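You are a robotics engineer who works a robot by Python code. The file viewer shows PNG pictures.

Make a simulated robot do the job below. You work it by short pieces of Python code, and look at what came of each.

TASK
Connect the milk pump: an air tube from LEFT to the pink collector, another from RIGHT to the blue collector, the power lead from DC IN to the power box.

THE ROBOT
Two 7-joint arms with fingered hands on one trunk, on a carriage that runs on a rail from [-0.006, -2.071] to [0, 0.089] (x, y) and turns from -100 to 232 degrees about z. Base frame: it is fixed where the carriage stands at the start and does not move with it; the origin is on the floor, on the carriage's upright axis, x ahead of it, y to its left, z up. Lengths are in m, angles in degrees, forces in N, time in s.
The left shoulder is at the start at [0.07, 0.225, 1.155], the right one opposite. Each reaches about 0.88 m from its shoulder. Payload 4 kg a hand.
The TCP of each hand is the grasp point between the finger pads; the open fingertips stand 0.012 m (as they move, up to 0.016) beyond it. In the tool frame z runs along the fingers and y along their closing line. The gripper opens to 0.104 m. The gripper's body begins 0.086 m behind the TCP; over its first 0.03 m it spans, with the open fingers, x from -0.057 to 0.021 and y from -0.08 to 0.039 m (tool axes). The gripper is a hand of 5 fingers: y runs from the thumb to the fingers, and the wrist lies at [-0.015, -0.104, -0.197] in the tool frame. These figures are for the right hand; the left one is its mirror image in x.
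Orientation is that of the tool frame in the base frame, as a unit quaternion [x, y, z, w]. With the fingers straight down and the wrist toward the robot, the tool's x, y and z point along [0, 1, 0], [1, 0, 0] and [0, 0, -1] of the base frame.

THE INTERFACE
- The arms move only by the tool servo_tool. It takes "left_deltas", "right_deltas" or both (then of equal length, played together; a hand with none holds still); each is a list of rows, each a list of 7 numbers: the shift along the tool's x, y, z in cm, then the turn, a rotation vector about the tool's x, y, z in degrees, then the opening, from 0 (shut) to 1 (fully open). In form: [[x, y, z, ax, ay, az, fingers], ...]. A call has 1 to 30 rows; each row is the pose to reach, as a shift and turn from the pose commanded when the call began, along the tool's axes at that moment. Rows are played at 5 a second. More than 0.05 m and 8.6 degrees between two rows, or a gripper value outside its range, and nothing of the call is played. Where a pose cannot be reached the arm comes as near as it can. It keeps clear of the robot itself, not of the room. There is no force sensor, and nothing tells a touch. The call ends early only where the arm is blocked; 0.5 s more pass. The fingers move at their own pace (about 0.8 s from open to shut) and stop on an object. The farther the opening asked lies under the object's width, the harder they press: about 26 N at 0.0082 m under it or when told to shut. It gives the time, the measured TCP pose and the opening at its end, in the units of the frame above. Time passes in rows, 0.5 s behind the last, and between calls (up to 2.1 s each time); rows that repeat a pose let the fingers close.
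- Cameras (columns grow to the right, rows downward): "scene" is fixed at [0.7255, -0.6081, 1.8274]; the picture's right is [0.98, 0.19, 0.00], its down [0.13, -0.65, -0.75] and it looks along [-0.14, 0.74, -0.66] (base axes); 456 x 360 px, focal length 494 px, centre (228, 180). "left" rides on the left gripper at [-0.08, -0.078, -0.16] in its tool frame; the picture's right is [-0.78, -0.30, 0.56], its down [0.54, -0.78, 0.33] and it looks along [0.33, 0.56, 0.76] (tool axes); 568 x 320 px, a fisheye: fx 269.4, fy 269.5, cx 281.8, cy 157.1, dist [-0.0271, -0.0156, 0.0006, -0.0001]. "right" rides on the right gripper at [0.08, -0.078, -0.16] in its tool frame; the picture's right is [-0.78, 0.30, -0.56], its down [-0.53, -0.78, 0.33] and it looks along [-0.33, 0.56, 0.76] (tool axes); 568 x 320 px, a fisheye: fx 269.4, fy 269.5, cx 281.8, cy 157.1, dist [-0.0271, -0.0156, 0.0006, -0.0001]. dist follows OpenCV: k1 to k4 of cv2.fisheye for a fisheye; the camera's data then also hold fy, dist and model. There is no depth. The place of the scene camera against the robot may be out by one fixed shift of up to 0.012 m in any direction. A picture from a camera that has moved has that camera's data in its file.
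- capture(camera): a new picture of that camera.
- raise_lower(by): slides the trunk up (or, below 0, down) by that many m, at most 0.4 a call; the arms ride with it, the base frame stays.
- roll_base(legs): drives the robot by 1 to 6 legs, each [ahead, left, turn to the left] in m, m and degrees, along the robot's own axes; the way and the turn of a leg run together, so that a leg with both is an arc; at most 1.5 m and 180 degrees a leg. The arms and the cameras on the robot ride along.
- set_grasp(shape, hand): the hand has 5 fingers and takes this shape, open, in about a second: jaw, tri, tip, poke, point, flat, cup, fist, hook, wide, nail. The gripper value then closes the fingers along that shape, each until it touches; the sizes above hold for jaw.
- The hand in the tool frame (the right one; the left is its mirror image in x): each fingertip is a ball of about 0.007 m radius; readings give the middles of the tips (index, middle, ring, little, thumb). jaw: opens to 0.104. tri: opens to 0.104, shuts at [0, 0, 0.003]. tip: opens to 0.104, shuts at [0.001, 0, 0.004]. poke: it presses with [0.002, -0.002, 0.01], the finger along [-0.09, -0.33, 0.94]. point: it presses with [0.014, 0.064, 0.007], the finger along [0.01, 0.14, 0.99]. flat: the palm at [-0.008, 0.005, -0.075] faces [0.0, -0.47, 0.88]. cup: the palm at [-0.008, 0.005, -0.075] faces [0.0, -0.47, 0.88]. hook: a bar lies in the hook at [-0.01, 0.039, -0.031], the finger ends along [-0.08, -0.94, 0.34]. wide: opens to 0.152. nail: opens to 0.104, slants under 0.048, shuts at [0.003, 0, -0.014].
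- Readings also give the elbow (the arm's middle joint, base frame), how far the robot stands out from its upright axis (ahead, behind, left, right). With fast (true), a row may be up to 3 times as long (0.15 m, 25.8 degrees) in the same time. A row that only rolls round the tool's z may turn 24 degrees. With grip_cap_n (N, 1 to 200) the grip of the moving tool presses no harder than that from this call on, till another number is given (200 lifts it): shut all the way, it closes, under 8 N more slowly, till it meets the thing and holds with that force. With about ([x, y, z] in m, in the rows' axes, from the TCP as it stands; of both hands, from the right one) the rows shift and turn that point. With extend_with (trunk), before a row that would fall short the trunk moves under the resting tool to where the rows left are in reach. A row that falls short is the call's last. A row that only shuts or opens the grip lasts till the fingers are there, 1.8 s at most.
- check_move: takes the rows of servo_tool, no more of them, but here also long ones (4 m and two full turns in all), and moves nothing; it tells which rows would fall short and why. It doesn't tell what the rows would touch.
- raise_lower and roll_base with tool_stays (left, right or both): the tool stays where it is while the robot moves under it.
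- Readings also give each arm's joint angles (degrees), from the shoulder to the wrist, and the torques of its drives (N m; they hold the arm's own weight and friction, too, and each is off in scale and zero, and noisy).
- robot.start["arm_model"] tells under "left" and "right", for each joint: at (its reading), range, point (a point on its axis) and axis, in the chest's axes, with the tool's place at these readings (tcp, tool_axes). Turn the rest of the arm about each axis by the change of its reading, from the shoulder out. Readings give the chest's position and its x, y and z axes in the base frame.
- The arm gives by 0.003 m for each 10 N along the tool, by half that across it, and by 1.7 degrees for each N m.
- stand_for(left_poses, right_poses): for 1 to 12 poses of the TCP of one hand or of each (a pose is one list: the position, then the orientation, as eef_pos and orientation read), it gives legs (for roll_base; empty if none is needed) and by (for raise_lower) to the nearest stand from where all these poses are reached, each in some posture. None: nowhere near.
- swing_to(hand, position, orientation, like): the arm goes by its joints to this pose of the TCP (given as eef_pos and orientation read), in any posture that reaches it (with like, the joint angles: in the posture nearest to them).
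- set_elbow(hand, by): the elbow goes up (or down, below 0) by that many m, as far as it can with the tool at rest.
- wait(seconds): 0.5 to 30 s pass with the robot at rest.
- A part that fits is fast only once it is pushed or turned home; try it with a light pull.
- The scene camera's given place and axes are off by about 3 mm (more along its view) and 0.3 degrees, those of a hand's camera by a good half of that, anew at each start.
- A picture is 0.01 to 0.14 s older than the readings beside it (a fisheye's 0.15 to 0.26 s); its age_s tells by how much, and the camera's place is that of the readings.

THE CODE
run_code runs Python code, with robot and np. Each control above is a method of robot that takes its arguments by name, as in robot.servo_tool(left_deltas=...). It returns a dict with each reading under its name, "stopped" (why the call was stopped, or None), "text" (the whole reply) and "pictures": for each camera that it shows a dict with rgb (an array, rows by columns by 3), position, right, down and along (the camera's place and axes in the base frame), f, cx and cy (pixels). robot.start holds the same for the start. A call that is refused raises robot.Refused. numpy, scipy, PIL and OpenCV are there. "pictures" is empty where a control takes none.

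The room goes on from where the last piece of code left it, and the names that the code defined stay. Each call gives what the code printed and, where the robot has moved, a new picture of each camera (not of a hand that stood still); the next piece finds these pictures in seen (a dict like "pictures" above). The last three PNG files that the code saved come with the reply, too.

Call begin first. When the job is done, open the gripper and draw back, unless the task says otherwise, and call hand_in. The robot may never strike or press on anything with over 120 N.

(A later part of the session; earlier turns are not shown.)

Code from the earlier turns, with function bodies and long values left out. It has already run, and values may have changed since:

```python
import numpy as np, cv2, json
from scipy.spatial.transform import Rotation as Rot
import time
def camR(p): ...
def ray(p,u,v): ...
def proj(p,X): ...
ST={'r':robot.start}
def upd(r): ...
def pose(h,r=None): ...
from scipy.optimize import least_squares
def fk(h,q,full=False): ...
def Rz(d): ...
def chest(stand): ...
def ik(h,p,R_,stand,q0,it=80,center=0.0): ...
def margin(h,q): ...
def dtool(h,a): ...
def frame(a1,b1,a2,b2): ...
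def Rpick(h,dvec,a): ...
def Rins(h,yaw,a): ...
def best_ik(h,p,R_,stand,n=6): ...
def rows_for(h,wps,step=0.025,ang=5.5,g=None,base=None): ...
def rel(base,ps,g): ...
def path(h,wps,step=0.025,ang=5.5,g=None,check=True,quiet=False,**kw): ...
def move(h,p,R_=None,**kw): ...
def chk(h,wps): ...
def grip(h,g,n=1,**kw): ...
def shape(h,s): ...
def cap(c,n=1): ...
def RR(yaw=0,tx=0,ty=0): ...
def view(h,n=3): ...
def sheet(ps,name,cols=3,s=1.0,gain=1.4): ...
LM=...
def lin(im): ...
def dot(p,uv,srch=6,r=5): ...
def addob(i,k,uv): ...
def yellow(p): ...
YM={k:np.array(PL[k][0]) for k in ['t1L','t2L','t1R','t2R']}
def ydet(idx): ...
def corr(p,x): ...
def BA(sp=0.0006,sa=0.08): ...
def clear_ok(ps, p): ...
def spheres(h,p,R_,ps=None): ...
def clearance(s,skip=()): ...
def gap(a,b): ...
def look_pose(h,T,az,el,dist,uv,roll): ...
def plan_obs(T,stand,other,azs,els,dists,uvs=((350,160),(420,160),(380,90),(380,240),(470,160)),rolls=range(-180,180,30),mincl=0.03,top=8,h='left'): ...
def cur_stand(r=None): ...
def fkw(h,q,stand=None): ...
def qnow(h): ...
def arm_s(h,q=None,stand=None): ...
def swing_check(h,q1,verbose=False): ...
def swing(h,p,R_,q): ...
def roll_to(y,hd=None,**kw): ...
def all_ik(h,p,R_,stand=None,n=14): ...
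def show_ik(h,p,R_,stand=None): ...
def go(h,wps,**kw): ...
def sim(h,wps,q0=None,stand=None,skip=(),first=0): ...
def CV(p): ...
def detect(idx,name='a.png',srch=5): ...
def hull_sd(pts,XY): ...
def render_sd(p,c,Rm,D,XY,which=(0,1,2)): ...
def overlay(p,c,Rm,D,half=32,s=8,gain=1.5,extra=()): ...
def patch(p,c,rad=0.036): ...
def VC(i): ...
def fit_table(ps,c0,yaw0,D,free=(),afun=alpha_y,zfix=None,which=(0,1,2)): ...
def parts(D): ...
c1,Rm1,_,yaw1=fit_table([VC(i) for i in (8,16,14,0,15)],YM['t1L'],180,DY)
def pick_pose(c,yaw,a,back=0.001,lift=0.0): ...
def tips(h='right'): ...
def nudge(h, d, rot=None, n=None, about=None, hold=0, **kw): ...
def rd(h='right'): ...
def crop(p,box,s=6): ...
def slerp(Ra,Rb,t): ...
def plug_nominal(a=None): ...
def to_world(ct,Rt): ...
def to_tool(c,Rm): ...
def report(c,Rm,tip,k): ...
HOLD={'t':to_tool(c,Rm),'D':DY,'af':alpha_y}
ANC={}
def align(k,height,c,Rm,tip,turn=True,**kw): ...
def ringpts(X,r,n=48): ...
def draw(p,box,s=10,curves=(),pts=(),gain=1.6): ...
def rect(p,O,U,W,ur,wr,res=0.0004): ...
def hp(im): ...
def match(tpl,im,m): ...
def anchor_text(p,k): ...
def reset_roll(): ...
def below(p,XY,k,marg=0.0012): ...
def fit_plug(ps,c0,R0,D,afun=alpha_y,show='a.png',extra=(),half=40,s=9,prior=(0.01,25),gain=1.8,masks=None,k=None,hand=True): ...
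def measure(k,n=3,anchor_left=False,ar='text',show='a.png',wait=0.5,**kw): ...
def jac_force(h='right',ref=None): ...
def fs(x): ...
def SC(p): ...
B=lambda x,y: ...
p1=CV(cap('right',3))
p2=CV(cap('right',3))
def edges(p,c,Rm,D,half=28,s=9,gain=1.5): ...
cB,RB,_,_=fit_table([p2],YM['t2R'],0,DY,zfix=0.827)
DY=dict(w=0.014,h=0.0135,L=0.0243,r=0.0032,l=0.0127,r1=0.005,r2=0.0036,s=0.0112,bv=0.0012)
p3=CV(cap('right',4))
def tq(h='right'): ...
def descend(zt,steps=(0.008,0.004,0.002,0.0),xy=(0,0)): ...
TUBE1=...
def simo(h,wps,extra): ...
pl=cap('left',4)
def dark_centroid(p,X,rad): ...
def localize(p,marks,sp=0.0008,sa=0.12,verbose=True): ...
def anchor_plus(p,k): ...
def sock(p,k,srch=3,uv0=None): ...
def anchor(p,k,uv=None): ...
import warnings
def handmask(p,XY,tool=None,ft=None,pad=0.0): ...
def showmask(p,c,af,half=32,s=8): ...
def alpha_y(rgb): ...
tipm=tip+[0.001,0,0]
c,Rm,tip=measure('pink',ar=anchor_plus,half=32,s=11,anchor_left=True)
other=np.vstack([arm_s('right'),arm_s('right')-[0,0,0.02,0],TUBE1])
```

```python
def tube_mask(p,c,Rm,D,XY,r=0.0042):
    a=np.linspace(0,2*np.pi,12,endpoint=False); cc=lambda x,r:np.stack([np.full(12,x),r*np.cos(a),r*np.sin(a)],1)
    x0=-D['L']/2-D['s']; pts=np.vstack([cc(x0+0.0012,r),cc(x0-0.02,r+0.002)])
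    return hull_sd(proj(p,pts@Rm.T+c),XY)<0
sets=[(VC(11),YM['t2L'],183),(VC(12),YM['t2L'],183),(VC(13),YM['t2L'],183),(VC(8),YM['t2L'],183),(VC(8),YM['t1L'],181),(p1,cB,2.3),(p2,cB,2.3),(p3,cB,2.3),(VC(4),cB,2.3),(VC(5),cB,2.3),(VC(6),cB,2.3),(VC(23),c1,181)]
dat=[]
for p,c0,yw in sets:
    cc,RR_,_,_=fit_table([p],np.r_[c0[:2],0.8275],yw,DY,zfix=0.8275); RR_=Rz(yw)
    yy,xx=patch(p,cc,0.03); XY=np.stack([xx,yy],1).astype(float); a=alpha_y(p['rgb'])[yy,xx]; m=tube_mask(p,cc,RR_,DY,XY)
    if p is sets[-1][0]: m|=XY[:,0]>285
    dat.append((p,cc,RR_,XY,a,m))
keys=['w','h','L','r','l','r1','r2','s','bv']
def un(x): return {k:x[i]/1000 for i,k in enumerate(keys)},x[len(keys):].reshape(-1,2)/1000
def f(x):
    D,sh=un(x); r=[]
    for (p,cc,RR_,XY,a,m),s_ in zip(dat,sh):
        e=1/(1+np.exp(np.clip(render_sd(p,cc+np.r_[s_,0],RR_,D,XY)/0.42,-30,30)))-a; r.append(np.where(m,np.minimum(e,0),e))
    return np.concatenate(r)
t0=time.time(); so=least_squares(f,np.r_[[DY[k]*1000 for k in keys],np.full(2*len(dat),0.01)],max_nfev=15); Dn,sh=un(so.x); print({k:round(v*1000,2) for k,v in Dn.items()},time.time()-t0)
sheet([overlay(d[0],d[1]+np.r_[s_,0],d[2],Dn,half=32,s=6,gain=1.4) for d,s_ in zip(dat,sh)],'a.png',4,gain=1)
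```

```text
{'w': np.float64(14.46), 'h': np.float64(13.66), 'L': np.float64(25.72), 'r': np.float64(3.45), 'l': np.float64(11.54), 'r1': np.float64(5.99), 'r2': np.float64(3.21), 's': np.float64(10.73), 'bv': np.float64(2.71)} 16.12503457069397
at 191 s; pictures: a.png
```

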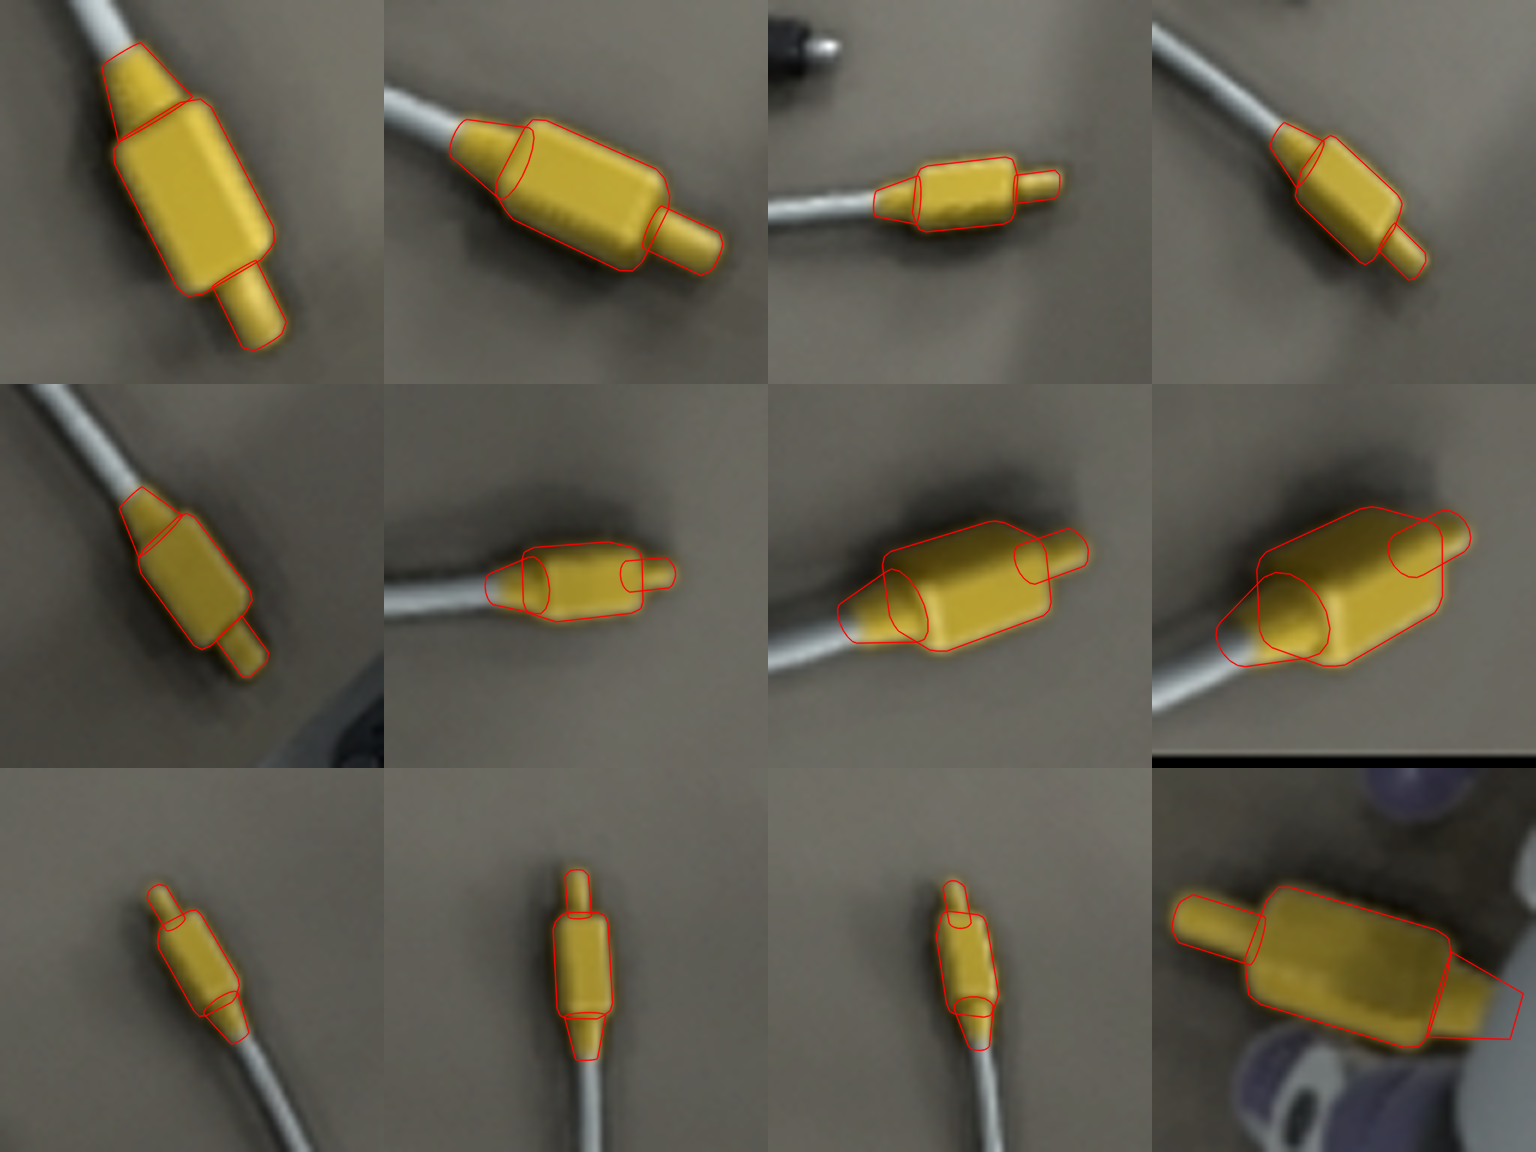

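```python
DY=dict(w=0.0142,h=0.0142,L=0.0256,r=0.0033,l=0.0116,r1=0.0056,r2=0.0033,s=0.0107,bv=0.0026); HOLD['D']=DY
def fit_plug(ps,c0,R0,D,afun=alpha_y,show='a.png',extra=(),half=40,s=9,prior=(0.01,25),gain=1.6,masks=None,k=None,hand=True,wts=None,cov=False):
    dat=[]
    for j,p in enumerate(ps):
        yy,xx=patch(p,c0,0.034); XY=np.stack([xx,yy],1).astype(float)
        if k: keep=~below(p,XY,k) if (p['position'][2]-LM[k][2])/np.linalg.norm(p['position']-LM[k])<0.7 else np.ones(len(XY),bool); yy,xx,XY=yy[keep],xx[keep],XY[keep]
        a=afun(p['rgb'])[yy,xx]
        m=handmask(p,XY,p.get('rtool'),p.get('rft')) if hand else np.zeros(len(a),bool)
        if masks and masks[j] is not None: m|=masks[j](XY)
        dat.append([p,XY,a,m,m,(np.linalg.norm(c0-p['position'])/0.2) if wts is None else wts[j]])
    un=lambda x:(c0+x[:3]/1000,Rot.from_rotvec(np.radians(x[3:])).as_matrix()@R0)
    def f(x,sg):
        c,Rm=un(x); r=[]
        for p,XY,a,m0,m,w in dat:
            e=1/(1+np.exp(np.clip(render_sd(p,c,Rm,D,XY)/sg,-30,30)))-a; r.append(w*np.where(m,np.minimum(e,0),e))
        return np.r_[np.concatenate(r),x[:3]/1000/prior[0],x[3:]/prior[1]]
    x=np.zeros(6)
    for sg in (2.0,0.9,0.42):
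        c,Rm=un(x)
        for d in dat: d[4]=d[3]|tube_mask(d[0],c,Rm,D,d[1])
        so=least_squares(f,x+1e-3,args=(sg,),max_nfev=25); x=so.x
    c,Rm=un(x); tip=c+Rm[:,0]*(D['L']/2+D['l']); HOLD['cost']=so.cost
    if show: sheet([overlay(p,c,Rm,D,half=half,s=s,gain=gain,extra=extra) for p in ps],show,len(ps),gain=1)
    return c,Rm,tip
c,Rm,tip=measure('pink',ar=anchor_plus,half=32,s=11,wait=0,n=5); print(HOLD['t'][1],HOLD['cost'])
```

```text
localize mm [1.04 0.4  0.1 ] deg [-0.03  0.11 -0.08] res px [[0.12, 0.04]]
tip - socket mm [-1.8  -1.15  9.09] lean x,y deg [-5.  -4.4] | in tool [1.8 1.  3.6] [-0.857 -0.11   0.503]
[[-0.8575 -0.1346 -0.4966]
 [-0.1102  0.9908 -0.0783]
 [ 0.5026 -0.0124 -0.8645]] 32.549329169291575
at 191 s; pictures: a.png
```

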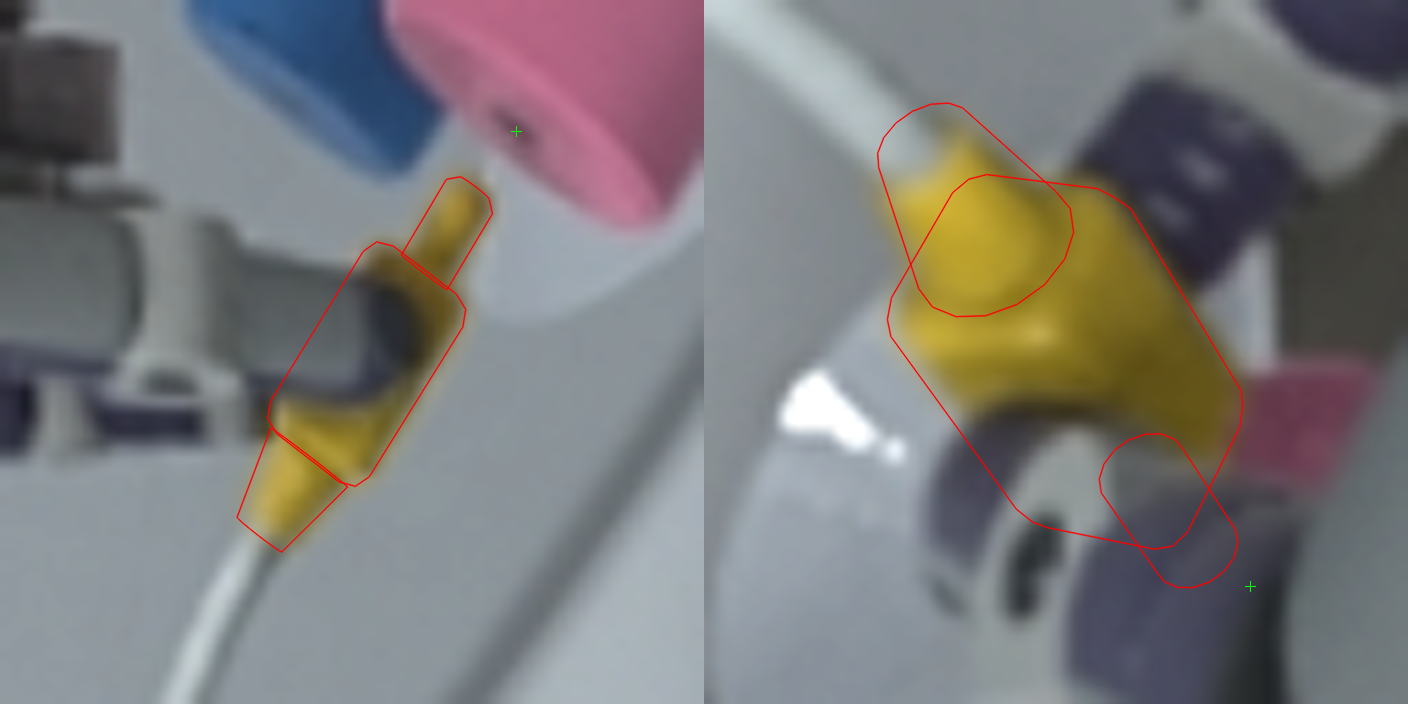

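```python
AL1=HOLD['last'][3]
res=plan_obs(LM['pink']+[0,0,0.008],cur_stand(),other,[222,228,165,172],[8,20],[0.36,0.42,0.48],uvs=((450,160),(450,100),(380,160),(430,230)),rolls=range(60,221,20),top=14)
```

```text
63 222 20 0.42 (430, 230) 60 (0.071, 'wallY', 6) 0.075 [ 79.   5. -81. 103. -15. -74.  57.] [0.509 0.391 1.161]
61 222 20 0.42 (430, 230) 80 (0.076, 'wallY', 6) 0.086 [ 85.   3. -82.  99.  -3. -66.  39.] [0.534 0.368 1.17 ]
60 222 8 0.36 (430, 230) 80 (0.096, 'wallY', 6) 0.07 [ 68.   2. -80.  93. -32. -56.  40.] [0.554 0.385 1.115]
60 222 20 0.48 (380, 160) 80 (0.081, 'wallY', 6) 0.105 [ 94.   2. -84. 107.  18. -88.  40.] [0.468 0.355 1.146]
59 222 8 0.42 (430, 230) 60 (0.138, 'table', 8) 0.072 [ 46.   1. -67. 106. -50. -58.  43.] [0.486 0.37  1.114]
58 222 20 0.48 (430, 230) 80 (0.095, 'wallY', 6) 0.105 [ 75.  -0. -71. 109.  -5. -76.  24.] [0.492 0.33  1.19 ]
57 172 20 0.48 (450, 100) 180 (0.047, 'wallY', 5) 0.096 [ 54.  24. -33. 110. -95.  67.  20.] [0.387 0.426 1.165]
57 222 20 0.48 (380, 160) 60 (0.069, 'wallY', 6) 0.09 [ 89.   4. -85. 112.  10. -93.  60.] [0.452 0.363 1.128]
56 222 20 0.42 (380, 160) 80 (0.081, 'wallY', 6) 0.064 [ 89.   1. -83.  97.  14. -79.  36.] [0.51  0.393 1.125]
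56 222 8 0.42 (450, 160) 100 (0.106, 'wallY', 6) 0.078 [ 75.  -2. -86. 103. -23. -79.  14.] [0.501 0.344 1.139]
55 222 8 0.42 (430, 230) 80 (0.141, 'table', 7) 0.079 [ 48.  -3. -65. 105. -35. -54.  15.] [0.51  0.346 1.123]
55 222 20 0.48 (430, 230) 100 (0.099, 'wallY', 6) 0.097 [ 85.  -3. -74. 104.  10. -72.  10.] [0.515 0.304 1.188]
55 222 8 0.48 (430, 230) 80 (0.102, 'wallY', 6) 0.06 [ 64.   2. -82. 114. -31. -74.  29.] [0.465 0.306 1.132]
55 222 20 0.48 (450, 160) 80 (0.105, 'wallY', 6) 0.104 [ 76.  -3. -71. 110. -10. -93.  20.] [0.458 0.356 1.196]
at 191 s; pictures: none, as the robot has not moved
```

```python
po,Ro=look_pose('left',LM['pink']+[0,0,0.008],226,16,0.37,(430,225),78); print(po)
wps=[(po,Ro)]
w=sim('left',wps); g=simo('left',wps,TUBE1)
if min(*w,g)>0.035:
    go('left',wps,step=0.018,ang=4)
    upd(robot.wait(seconds=0.5)); pl=cap('left',5); AL2=anchor(pl,'pink'); ANC['L']=AL2
    AR=anchor_plus(cap('right',5),'pink')
    c,Rm,tip=fit_plug([AL1,AL2,AR],c,Rm,DY,extra=[LM['pink']],k='pink',half=28,s=9); report(c,Rm,tip,'pink')
    c_,Rm_,tip_=fit_plug([AL1,AL2],c,Rm,DY,extra=[LM['pink']],k='pink',show=None); report(c_,Rm_,tip_,'pink')
```

```text
[0.564  0.3874 1.1398]
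sim: clear (0.08, 'wallY', 6) gap 0.058 margin 11 err 0.0 q [ 52. -12. -55.  90. -28. -54.   9.]
  gap to tubes 0.062
left at [0.5631 0.3887 1.139 ] err mm [-0.8801  1.2908 -0.8016] deg 0.19 q [56.9, -8.9, -59.9, 90.0, -25.9, -56.6, 15.6] elbow [0.1149, 0.4106, 1.003]
   clear (0.151, 'pbox', 7) 0.059
  anchor left pink [435.79 223.95] shift mm [ 0.94 -0.47  1.05]
  localize mm [1.02 0.42 0.09] deg [-0.04  0.11 -0.08] res px [[0.12, 0.04]]
tip - socket mm [-0.2  -0.62  9.44] lean x,y deg [-2.5 -3.7] | in tool [1.9 1.5 3.8] [-0.865 -0.066  0.498]
tip - socket mm [ 0.62 -0.3   9.68] lean x,y deg [-0.  -2.8] | in tool [2.2 1.2 3.7] [-0.868 -0.019  0.496]
at 195 s; pictures: scene, left, a.png
```

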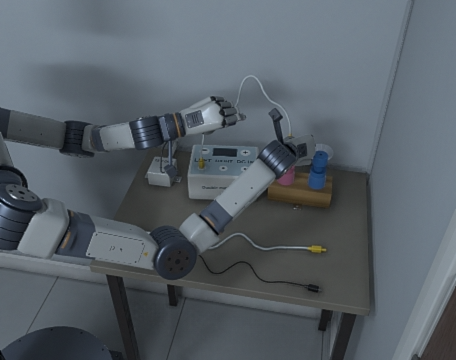

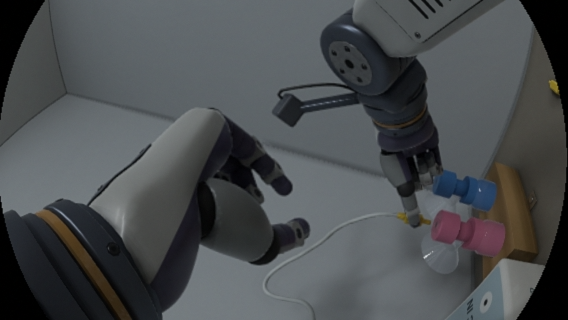

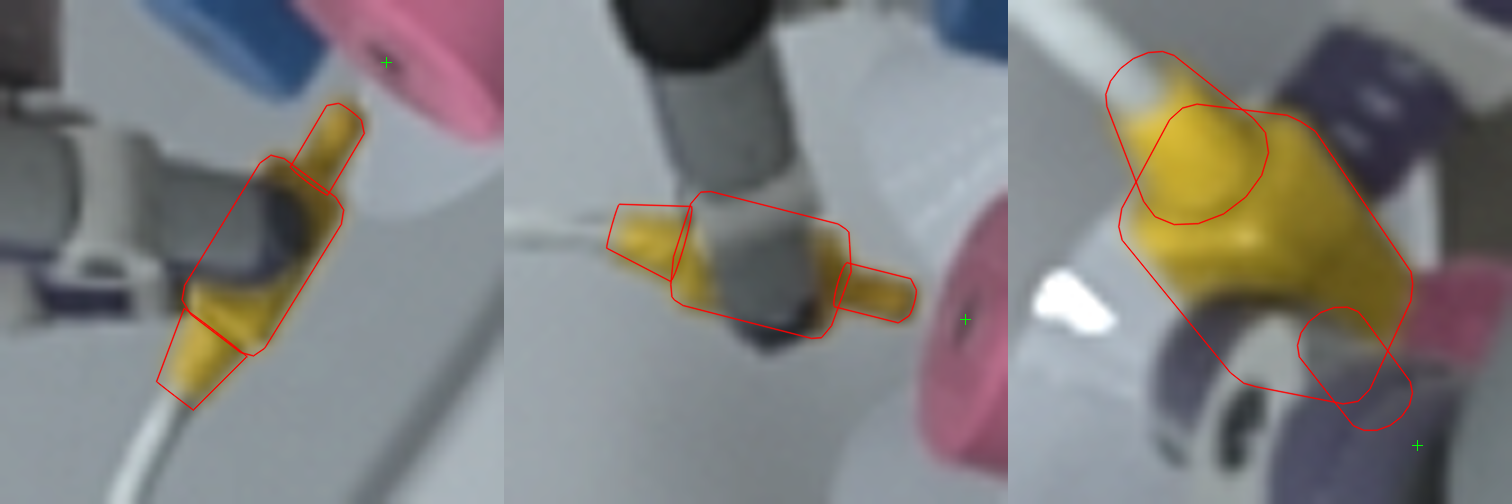

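```python
cm=(c+c_)/2; Rmm=slerp(Rm,Rm_,0.5); tipm=(tip+tip_)/2; HOLD['t']=to_tool(cm,Rmm)
align('pink',0.0025,cm,Rmm,tipm); rd(); TQ0=tq()
MK=dict(ar=anchor_plus,half=28,s=12,prior=(0.01,0.4))
c,Rm,tip=measure('pink',**MK)
```

```text
shift [-0.2  0.5 -7.1] turn [ 3.2 -1.3  0. ]
right [0.6929, 0.4918, 1.0083] w 0.0153 tips [0.0012, 0.0122, 0.0032] [0.0005, -0.0106, 0.0018] tq [17.36, 2.83, 2.57, 7.28, 0.48, 1.11, 0.18]
  localize mm [0.1  0.01 0.03] deg [ 0.    0.01 -0.01] res px [[0.01, 0.0]]
tip - socket mm [0.95 0.97 3.15] lean x,y deg [-0.4  0.2] | in tool [2.2 2.6 4.5] [-0.865 -0.044  0.5  ]
at 196 s; pictures: scene, right, a.png
```

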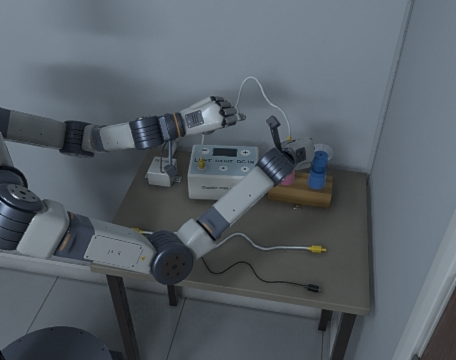

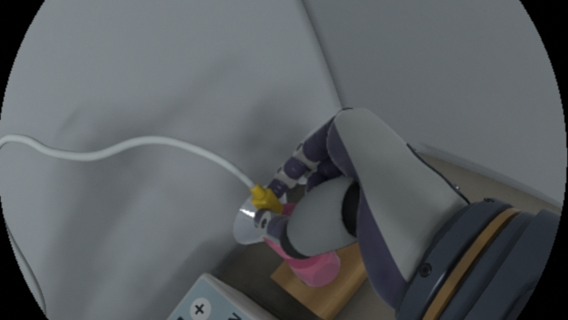

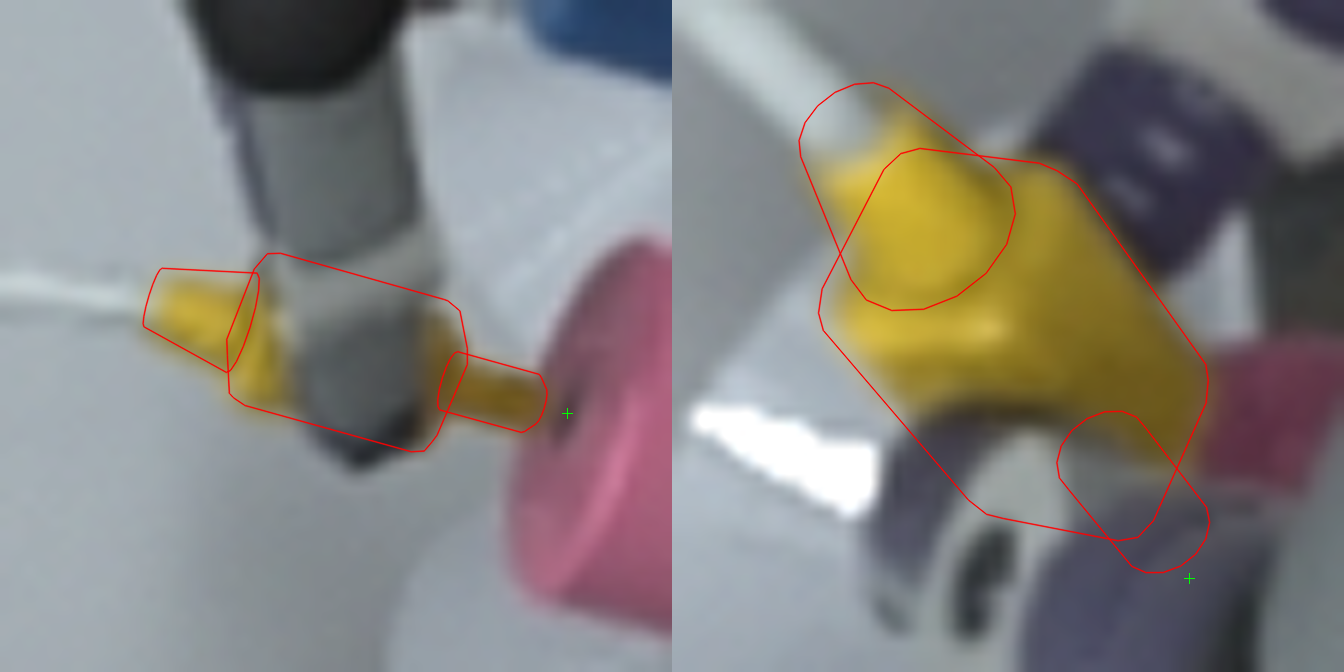

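```python
TIPC=camR(AR).T@(tipm-AR['position'])
def tip_own(k):
    q=HOLD['last'][4]; t=q['position']+camR(q)@TIPC; print('  by own camera: tip - socket mm',((t-LM[k])*1000).round(2)); return t
t2=tip_own('pink'); te=(tip+t2)/2
align('pink',0.0005,c,Rm,te,turn=False); rd()
c,Rm,tip=measure('pink',**MK); t2=tip_own('pink')
```

```text
by own camera: tip - socket mm [ 0.48 -0.45  4.2 ]
  shift [-0.7 -0.3 -3.2] turn None
right [0.6917, 0.4928, 1.006] w 0.0153 tips [0.0012, 0.0122, 0.0032] [0.0005, -0.0106, 0.0018] tq [16.77, 3.85, 2.3, 6.99, 0.3, 1.04, 0.22]
  localize mm [-0.54 -0.18 -0.08] deg [ 0.01 -0.06  0.04] res px [[-0.06, -0.02]]
tip - socket mm [-0.48  1.48  0.11] lean x,y deg [-0.1  0.2] | in tool [1.9 2.1 4.7] [-0.864 -0.045  0.501]
  by own camera: tip - socket mm [-0.73  0.73  0.42]
at 198 s; pictures: scene, right, a.png
```

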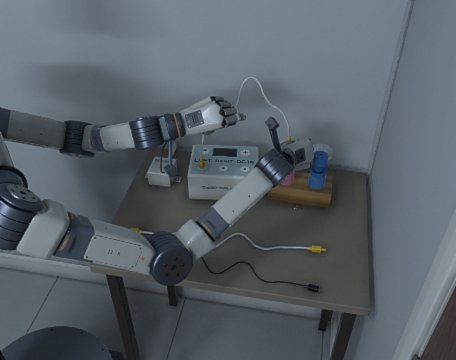

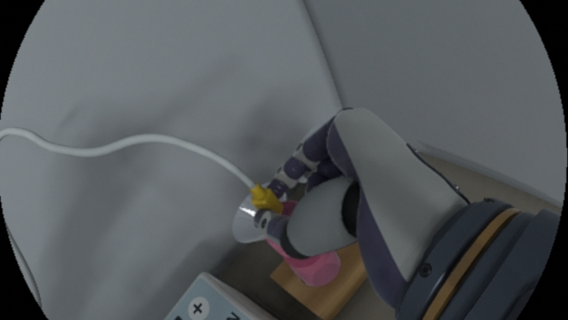

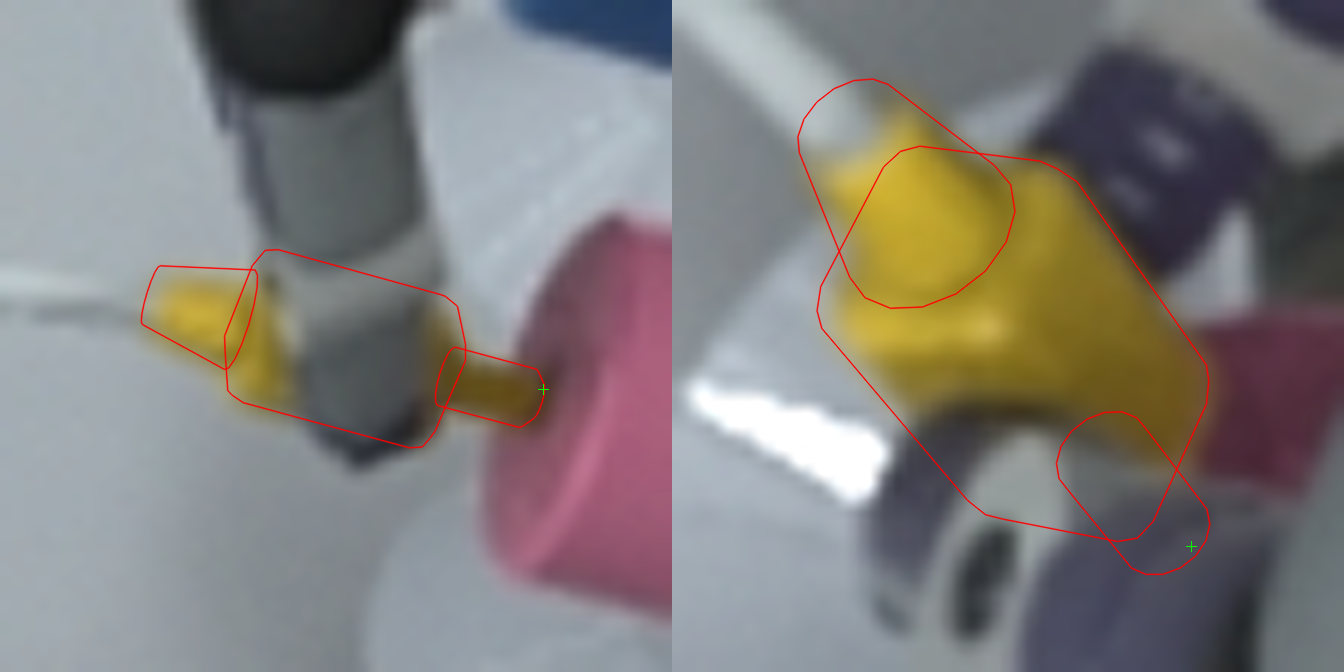

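```python
nudge('right',[0.0008,-0.0012,0.0],n=1,hold=1)
c,Rm,tip=measure('pink',show=None,**MK); t2=tip_own('pink'); TQ0=(TQ0+tq())/2
e=(tip+t2)/2-LM['pink']
nudge('right',[-0.5*e[0],-0.5*e[1],-0.0035],n=3); rd(); print(jac_force(ref=TQ0))
c,Rm,tip=measure('pink',**MK); t2=tip_own('pink')
```

```text
localize mm [-0.11  0.71 -0.52] deg [-0.1  -0.03 -0.02] res px [[-0.03, 0.1]]
tip - socket mm [0.32 0.15 0.81] lean x,y deg [-0.1  0.2] | in tool [1.6 1.1 3.6] [-0.864 -0.045  0.502]
  by own camera: tip - socket mm [0.32 0.4  0.28]
right [0.6936, 0.4912, 1.0037] w 0.0153 tips [0.0012, 0.0122, 0.0032] [0.0018, -0.0115, 0.0018] tq [16.76, 3.35, 2.12, 5.75, 0.24, 0.67, 0.1]
[0.1 0.3 1.7]
  localize mm [ 0.04  0.36 -0.22] deg [-0.05 -0.   -0.02] res px [[-0.0, 0.05]]
tip - socket mm [ 0.14 -0.98 -2.14] lean x,y deg [-0.2  0.6] | in tool [1.8 0.5 4.1] [-0.86  -0.048  0.507]
  by own camera: tip - socket mm [ 0.08 -0.77 -3.3 ]
at 200 s; pictures: scene, a.png
```

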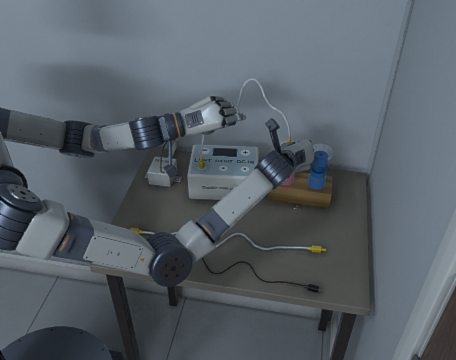

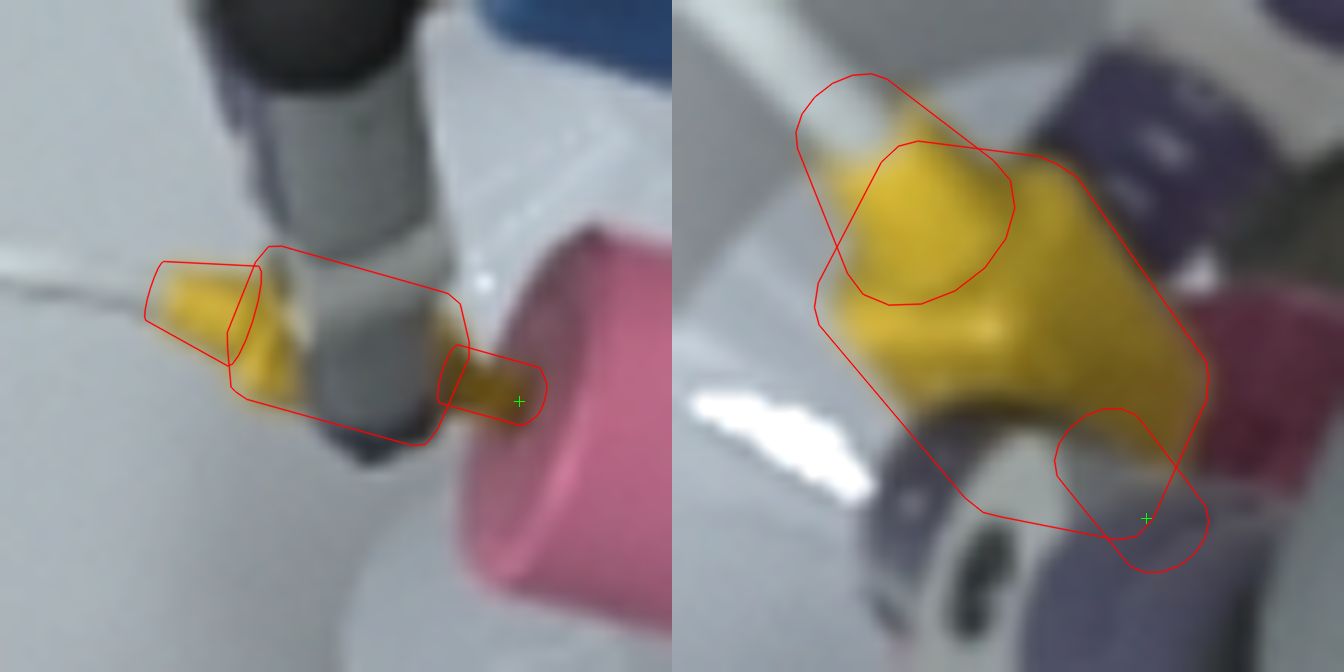

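```python
MK=dict(ar=anchor_plus,half=28,s=12,prior=(0.01,1.5))
for i in range(2):
    nudge('right',[0,0.0002,-0.004],n=3); rd(); print(jac_force(ref=TQ0))
    c,Rm,tip=measure('pink',**MK); t2=tip_own('pink')
    if np.hypot(*Rm[:2,0])>0.12: break
```

```text
right [0.6917, 0.4917, 1.0038] w 0.0119 tips [0.0029, 0.0112, 0.0021] [-0.0038, -0.008, 0.0006] tq [12.37, 3.64, 0.57, 3.76, -0.37, -0.03, -0.05]
[-0.4 -0.4  7. ]
  localize mm [0.38 0.06 0.11] deg [ 0.    0.04 -0.03] res px [[0.04, 0.0]]
tip - socket mm [-0.19  0.69 -4.19] lean x,y deg [-2.5  2.9] | in tool [4.4 1.4 4.4] [-0.832 -0.066  0.551]
  by own camera: tip - socket mm [ 0.7  -0.83 -5.99]
right [0.6935, 0.4904, 0.9982] w 0.0124 tips [0.0005, 0.0124, 0.0025] [0.0041, -0.0098, 0.0017] tq [12.3, 1.56, 0.31, 3.25, -0.24, -0.41, -0.22]
[ 1.1 -1.9  8.2]
  localize mm [-0.01  0.08 -0.06] deg [-0.01 -0.   -0.  ] res px [[-0.0, 0.01]]
tip - socket mm [-0.23  1.37 -5.61] lean x,y deg [-4.   4.4] | in tool [3.7 2.3 4.2] [-0.814 -0.084  0.575]
  by own camera: tip - socket mm [ 0.97 -1.35 -7.54]
at 205 s; pictures: scene, right, a.png
```

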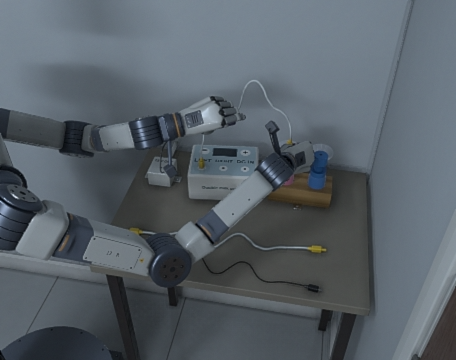

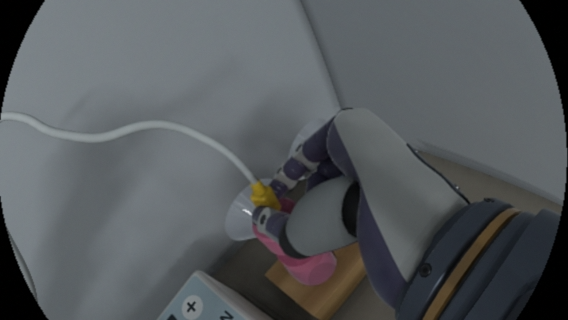

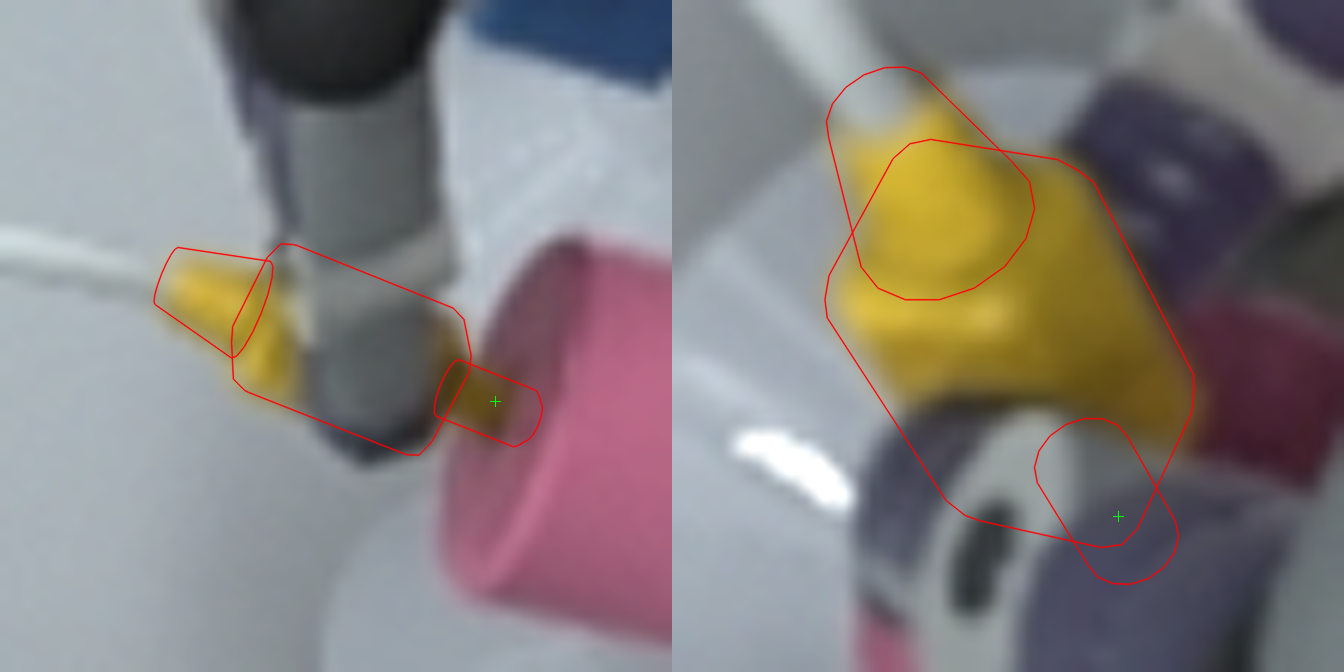

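```python
def push(k,dz,gain=0.017,**mk):
    c,Rm,tip=HOLD['last'][:3]; e=np.clip(Rm[:2,0]*gain,-0.0016,0.0016)
    nudge('right',[e[0],e[1],-dz],n=3); rd(); print('  F',jac_force(ref=TQ0),'side step mm',(e*1000).round(1))
    return measure(k,**mk)
MK=dict(ar=anchor_plus,half=28,s=12,prior=(0.01,5))
c,Rm,tip=push('pink',0.002,**MK)
c,Rm,tip=push('pink',0.0035,**MK)
```

```text
right [0.693, 0.4908, 0.9978] w 0.0124 tips [0.0005, 0.0124, 0.0025] [0.003, -0.0099, 0.0022] tq [11.0, 2.05, -0.54, 3.53, -0.41, -0.66, -0.01]
  F [ 1.7 -1.1  8.9] side step mm [-1.2  1.3]
  localize mm [ 0.36 -0.13  0.23] deg [ 0.03  0.04 -0.02] res px [[0.04, -0.02]]
tip - socket mm [-1.85  0.37 -6.34] lean x,y deg [-3.4  2.5] | in tool [2.8 1.1 4.2] [-0.833 -0.093  0.545]
right [0.6909, 0.4922, 0.9964] w 0.0119 tips [0.0005, 0.0124, 0.0025] [0.0022, -0.0099, 0.0014] tq [8.16, 1.87, -1.03, 2.66, -0.37, -1.24, -0.25]
  F [ 3.5  0.5 11.2] side step mm [-1.   0.7]
  localize mm [ 0.02 -0.37  0.25] deg [0.05 0.01 0.01] res px [[0.01, -0.05]]
tip - socket mm [ -1.68   2.88 -11.96] lean x,y deg [-2.6  2.8] | in tool [2.2 2.9 5.9] [-0.834 -0.075  0.547]
at 208 s; pictures: scene, right, a.png
```

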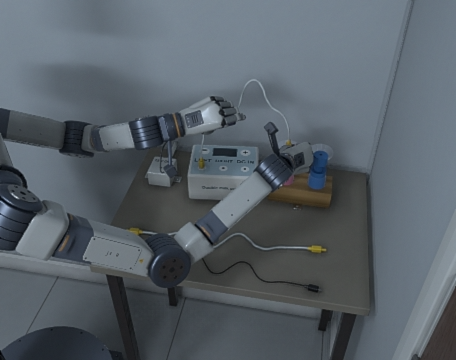

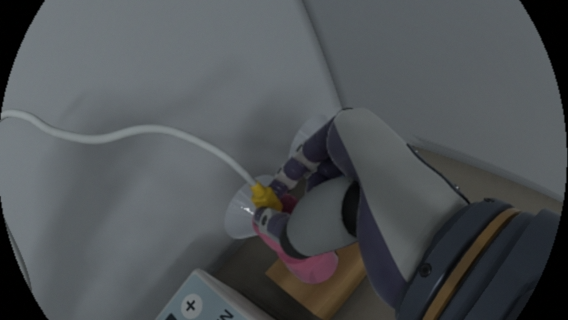

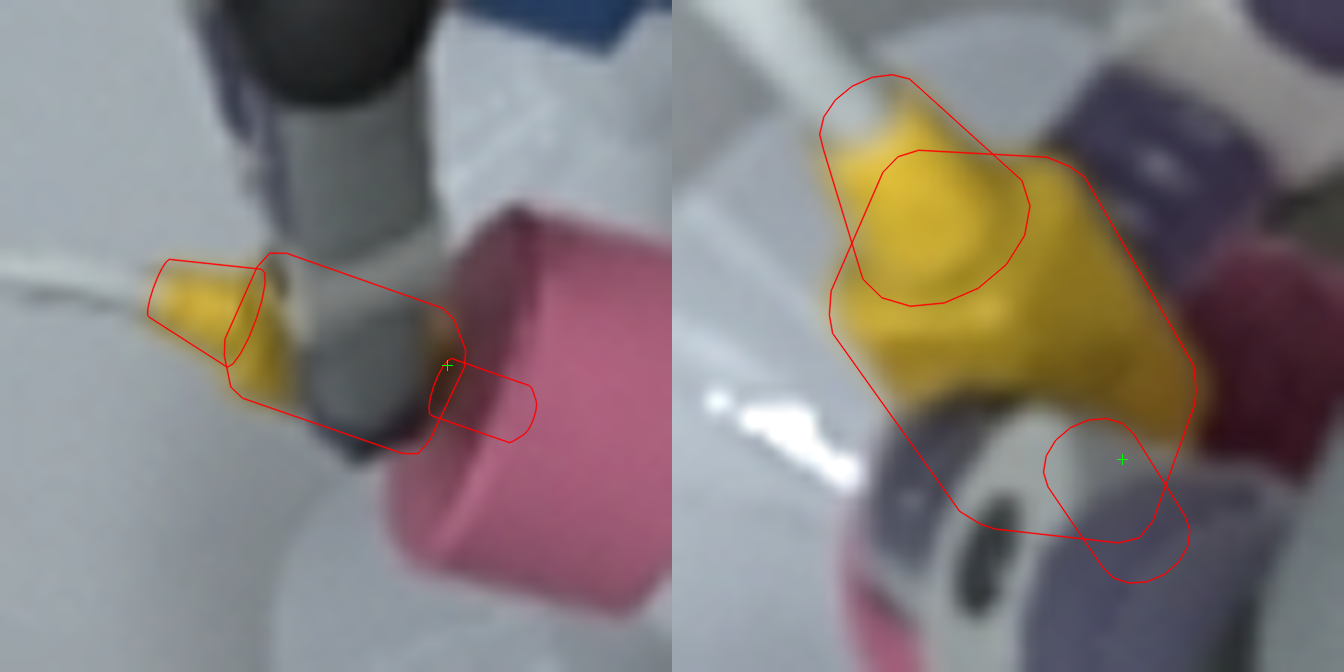

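```python
nudge('right',[0.0005,-0.0003,-0.0015],n=2); rd(); print(jac_force(ref=TQ0))
c,Rm,tip=measure('pink',show=None,**MK); a1=HOLD['last'][3]
nudge('right',[0.0003,-0.0003,0.007],n=4); rd(); print(jac_force(ref=TQ0))
nudge('right',[0,0,0.003],n=2); rd(); print(jac_force(ref=TQ0))
c,Rm,tip=measure('pink',show=None,**MK); a2=HOLD['last'][3]
bx=(385,160,525,280)
sheet([crop(AL2,bx,5),crop(a1,bx,5),crop(a2,bx,5),np.clip(np.abs(crop(a2,bx,5).astype(int)-crop(AL2,bx,5))*3,0,255).astype(np.uint8)],'a.png',2,gain=1.5)
```

```text
right [0.6911, 0.4916, 0.9928] w 0.0119 tips [0.0024, 0.0119, 0.0026] [0.0009, -0.0109, 0.0019] tq [10.36, 1.82, -0.47, 2.67, -0.4, -0.77, -0.11]
[ 1.5 -1.6 10. ]
  localize mm [0.39 0.22 0.02] deg [-0.02  0.04 -0.03] res px [[0.04, 0.02]]
tip - socket mm [ -2.2    3.27 -13.63] lean x,y deg [-1.6  3.6] | in tool [1.9 1.9 6.4] [-0.833 -0.051  0.55 ]
right [0.6925, 0.4922, 0.9935] w 0.0118 tips [0.0024, 0.0119, 0.0026] [0.0009, -0.0109, 0.0019] tq [16.64, 3.21, 1.04, 5.57, 0.15, 0.64, 0.14]
[-0.2 -1.4  2.6]
right [0.692, 0.4942, 0.9953] w 0.0148 tips [0.0005, 0.0118, 0.0031] [0.0004, -0.0117, 0.0019] tq [17.75, 3.94, 2.42, 7.74, 0.53, 1.2, 0.27]
[ 0.4  1.2 -1.3]
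  localize mm [0.91 0.41 0.09] deg [-0.03  0.09 -0.07] res px [[0.1, 0.04]]
tip - socket mm [ -0.52   2.62 -12.1 ] lean x,y deg [-0.2  0.7] | in tool [0.4 1.6 5.3] [-0.86  -0.045  0.509]
at 212 s; pictures: scene, a.png
```

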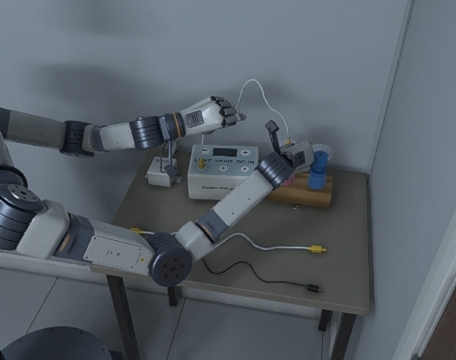

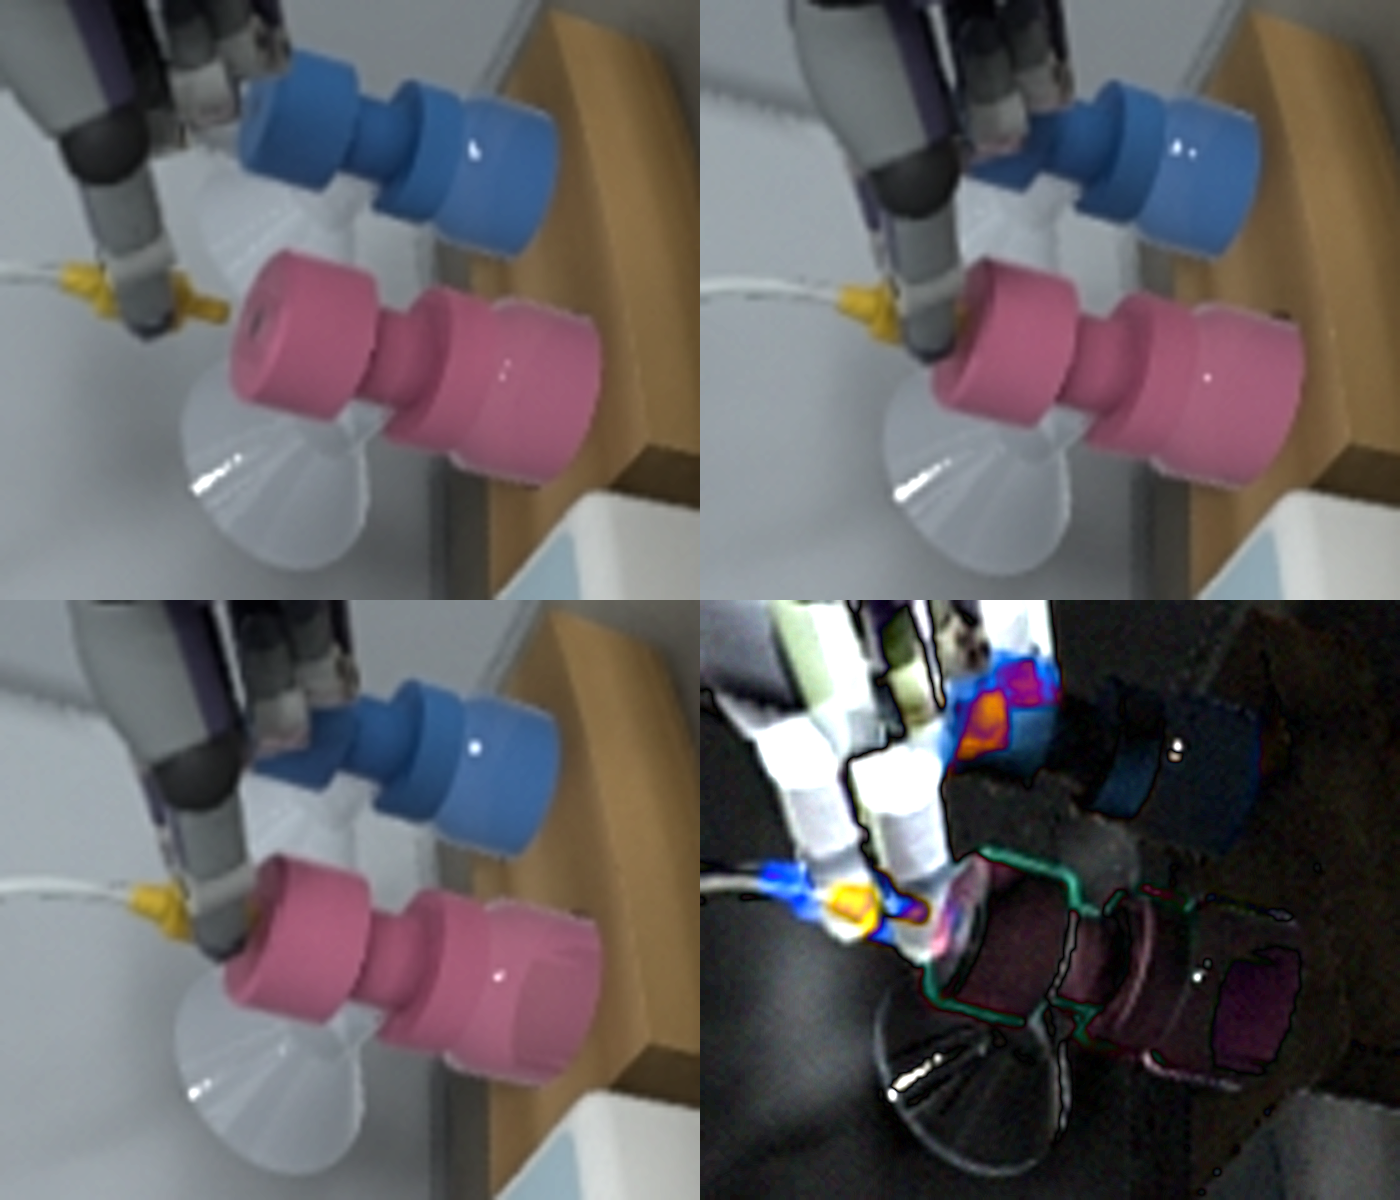

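```python
nudge('right',[0.0006,-0.0015,-0.003],n=3); rd(); print(jac_force(ref=TQ0))
grip('right',0.2); grip('right',0.34); rd(); a1=cap('left',3)
zt=pose('right')[1][:,2]
nudge('right',-0.035*zt+[0,0,0.004],n=7); rd()
a2=cap('left',4)
sheet([crop(a1,bx,5),crop(a2,bx,5)],'a.png',2,gain=1.5)
```

```text
right [0.6907, 0.4912, 0.9924] w 0.0147 tips [0.0021, 0.012, 0.0031] [0.0008, -0.011, 0.0021] tq [15.01, 3.3, 1.37, 5.7, 0.1, 0.44, -0.03]
[0.7 0.5 3.2]
right [0.6905, 0.4914, 0.9923] w 0.0356 tips [-0.0004, 0.025, 0.0039] [0.0001, -0.0261, 0.0032] tq [16.52, 3.45, 1.61, 6.33, 0.41, 0.95, 0.18]
right [0.7037, 0.4638, 1.0136] w 0.0357 tips [-0.0004, 0.025, 0.0039] [0.0001, -0.0261, 0.0032] tq [16.32, 3.82, 2.3, 6.4, 0.37, 1.05, 0.16]
at 219 s; pictures: scene, right, a.png
```

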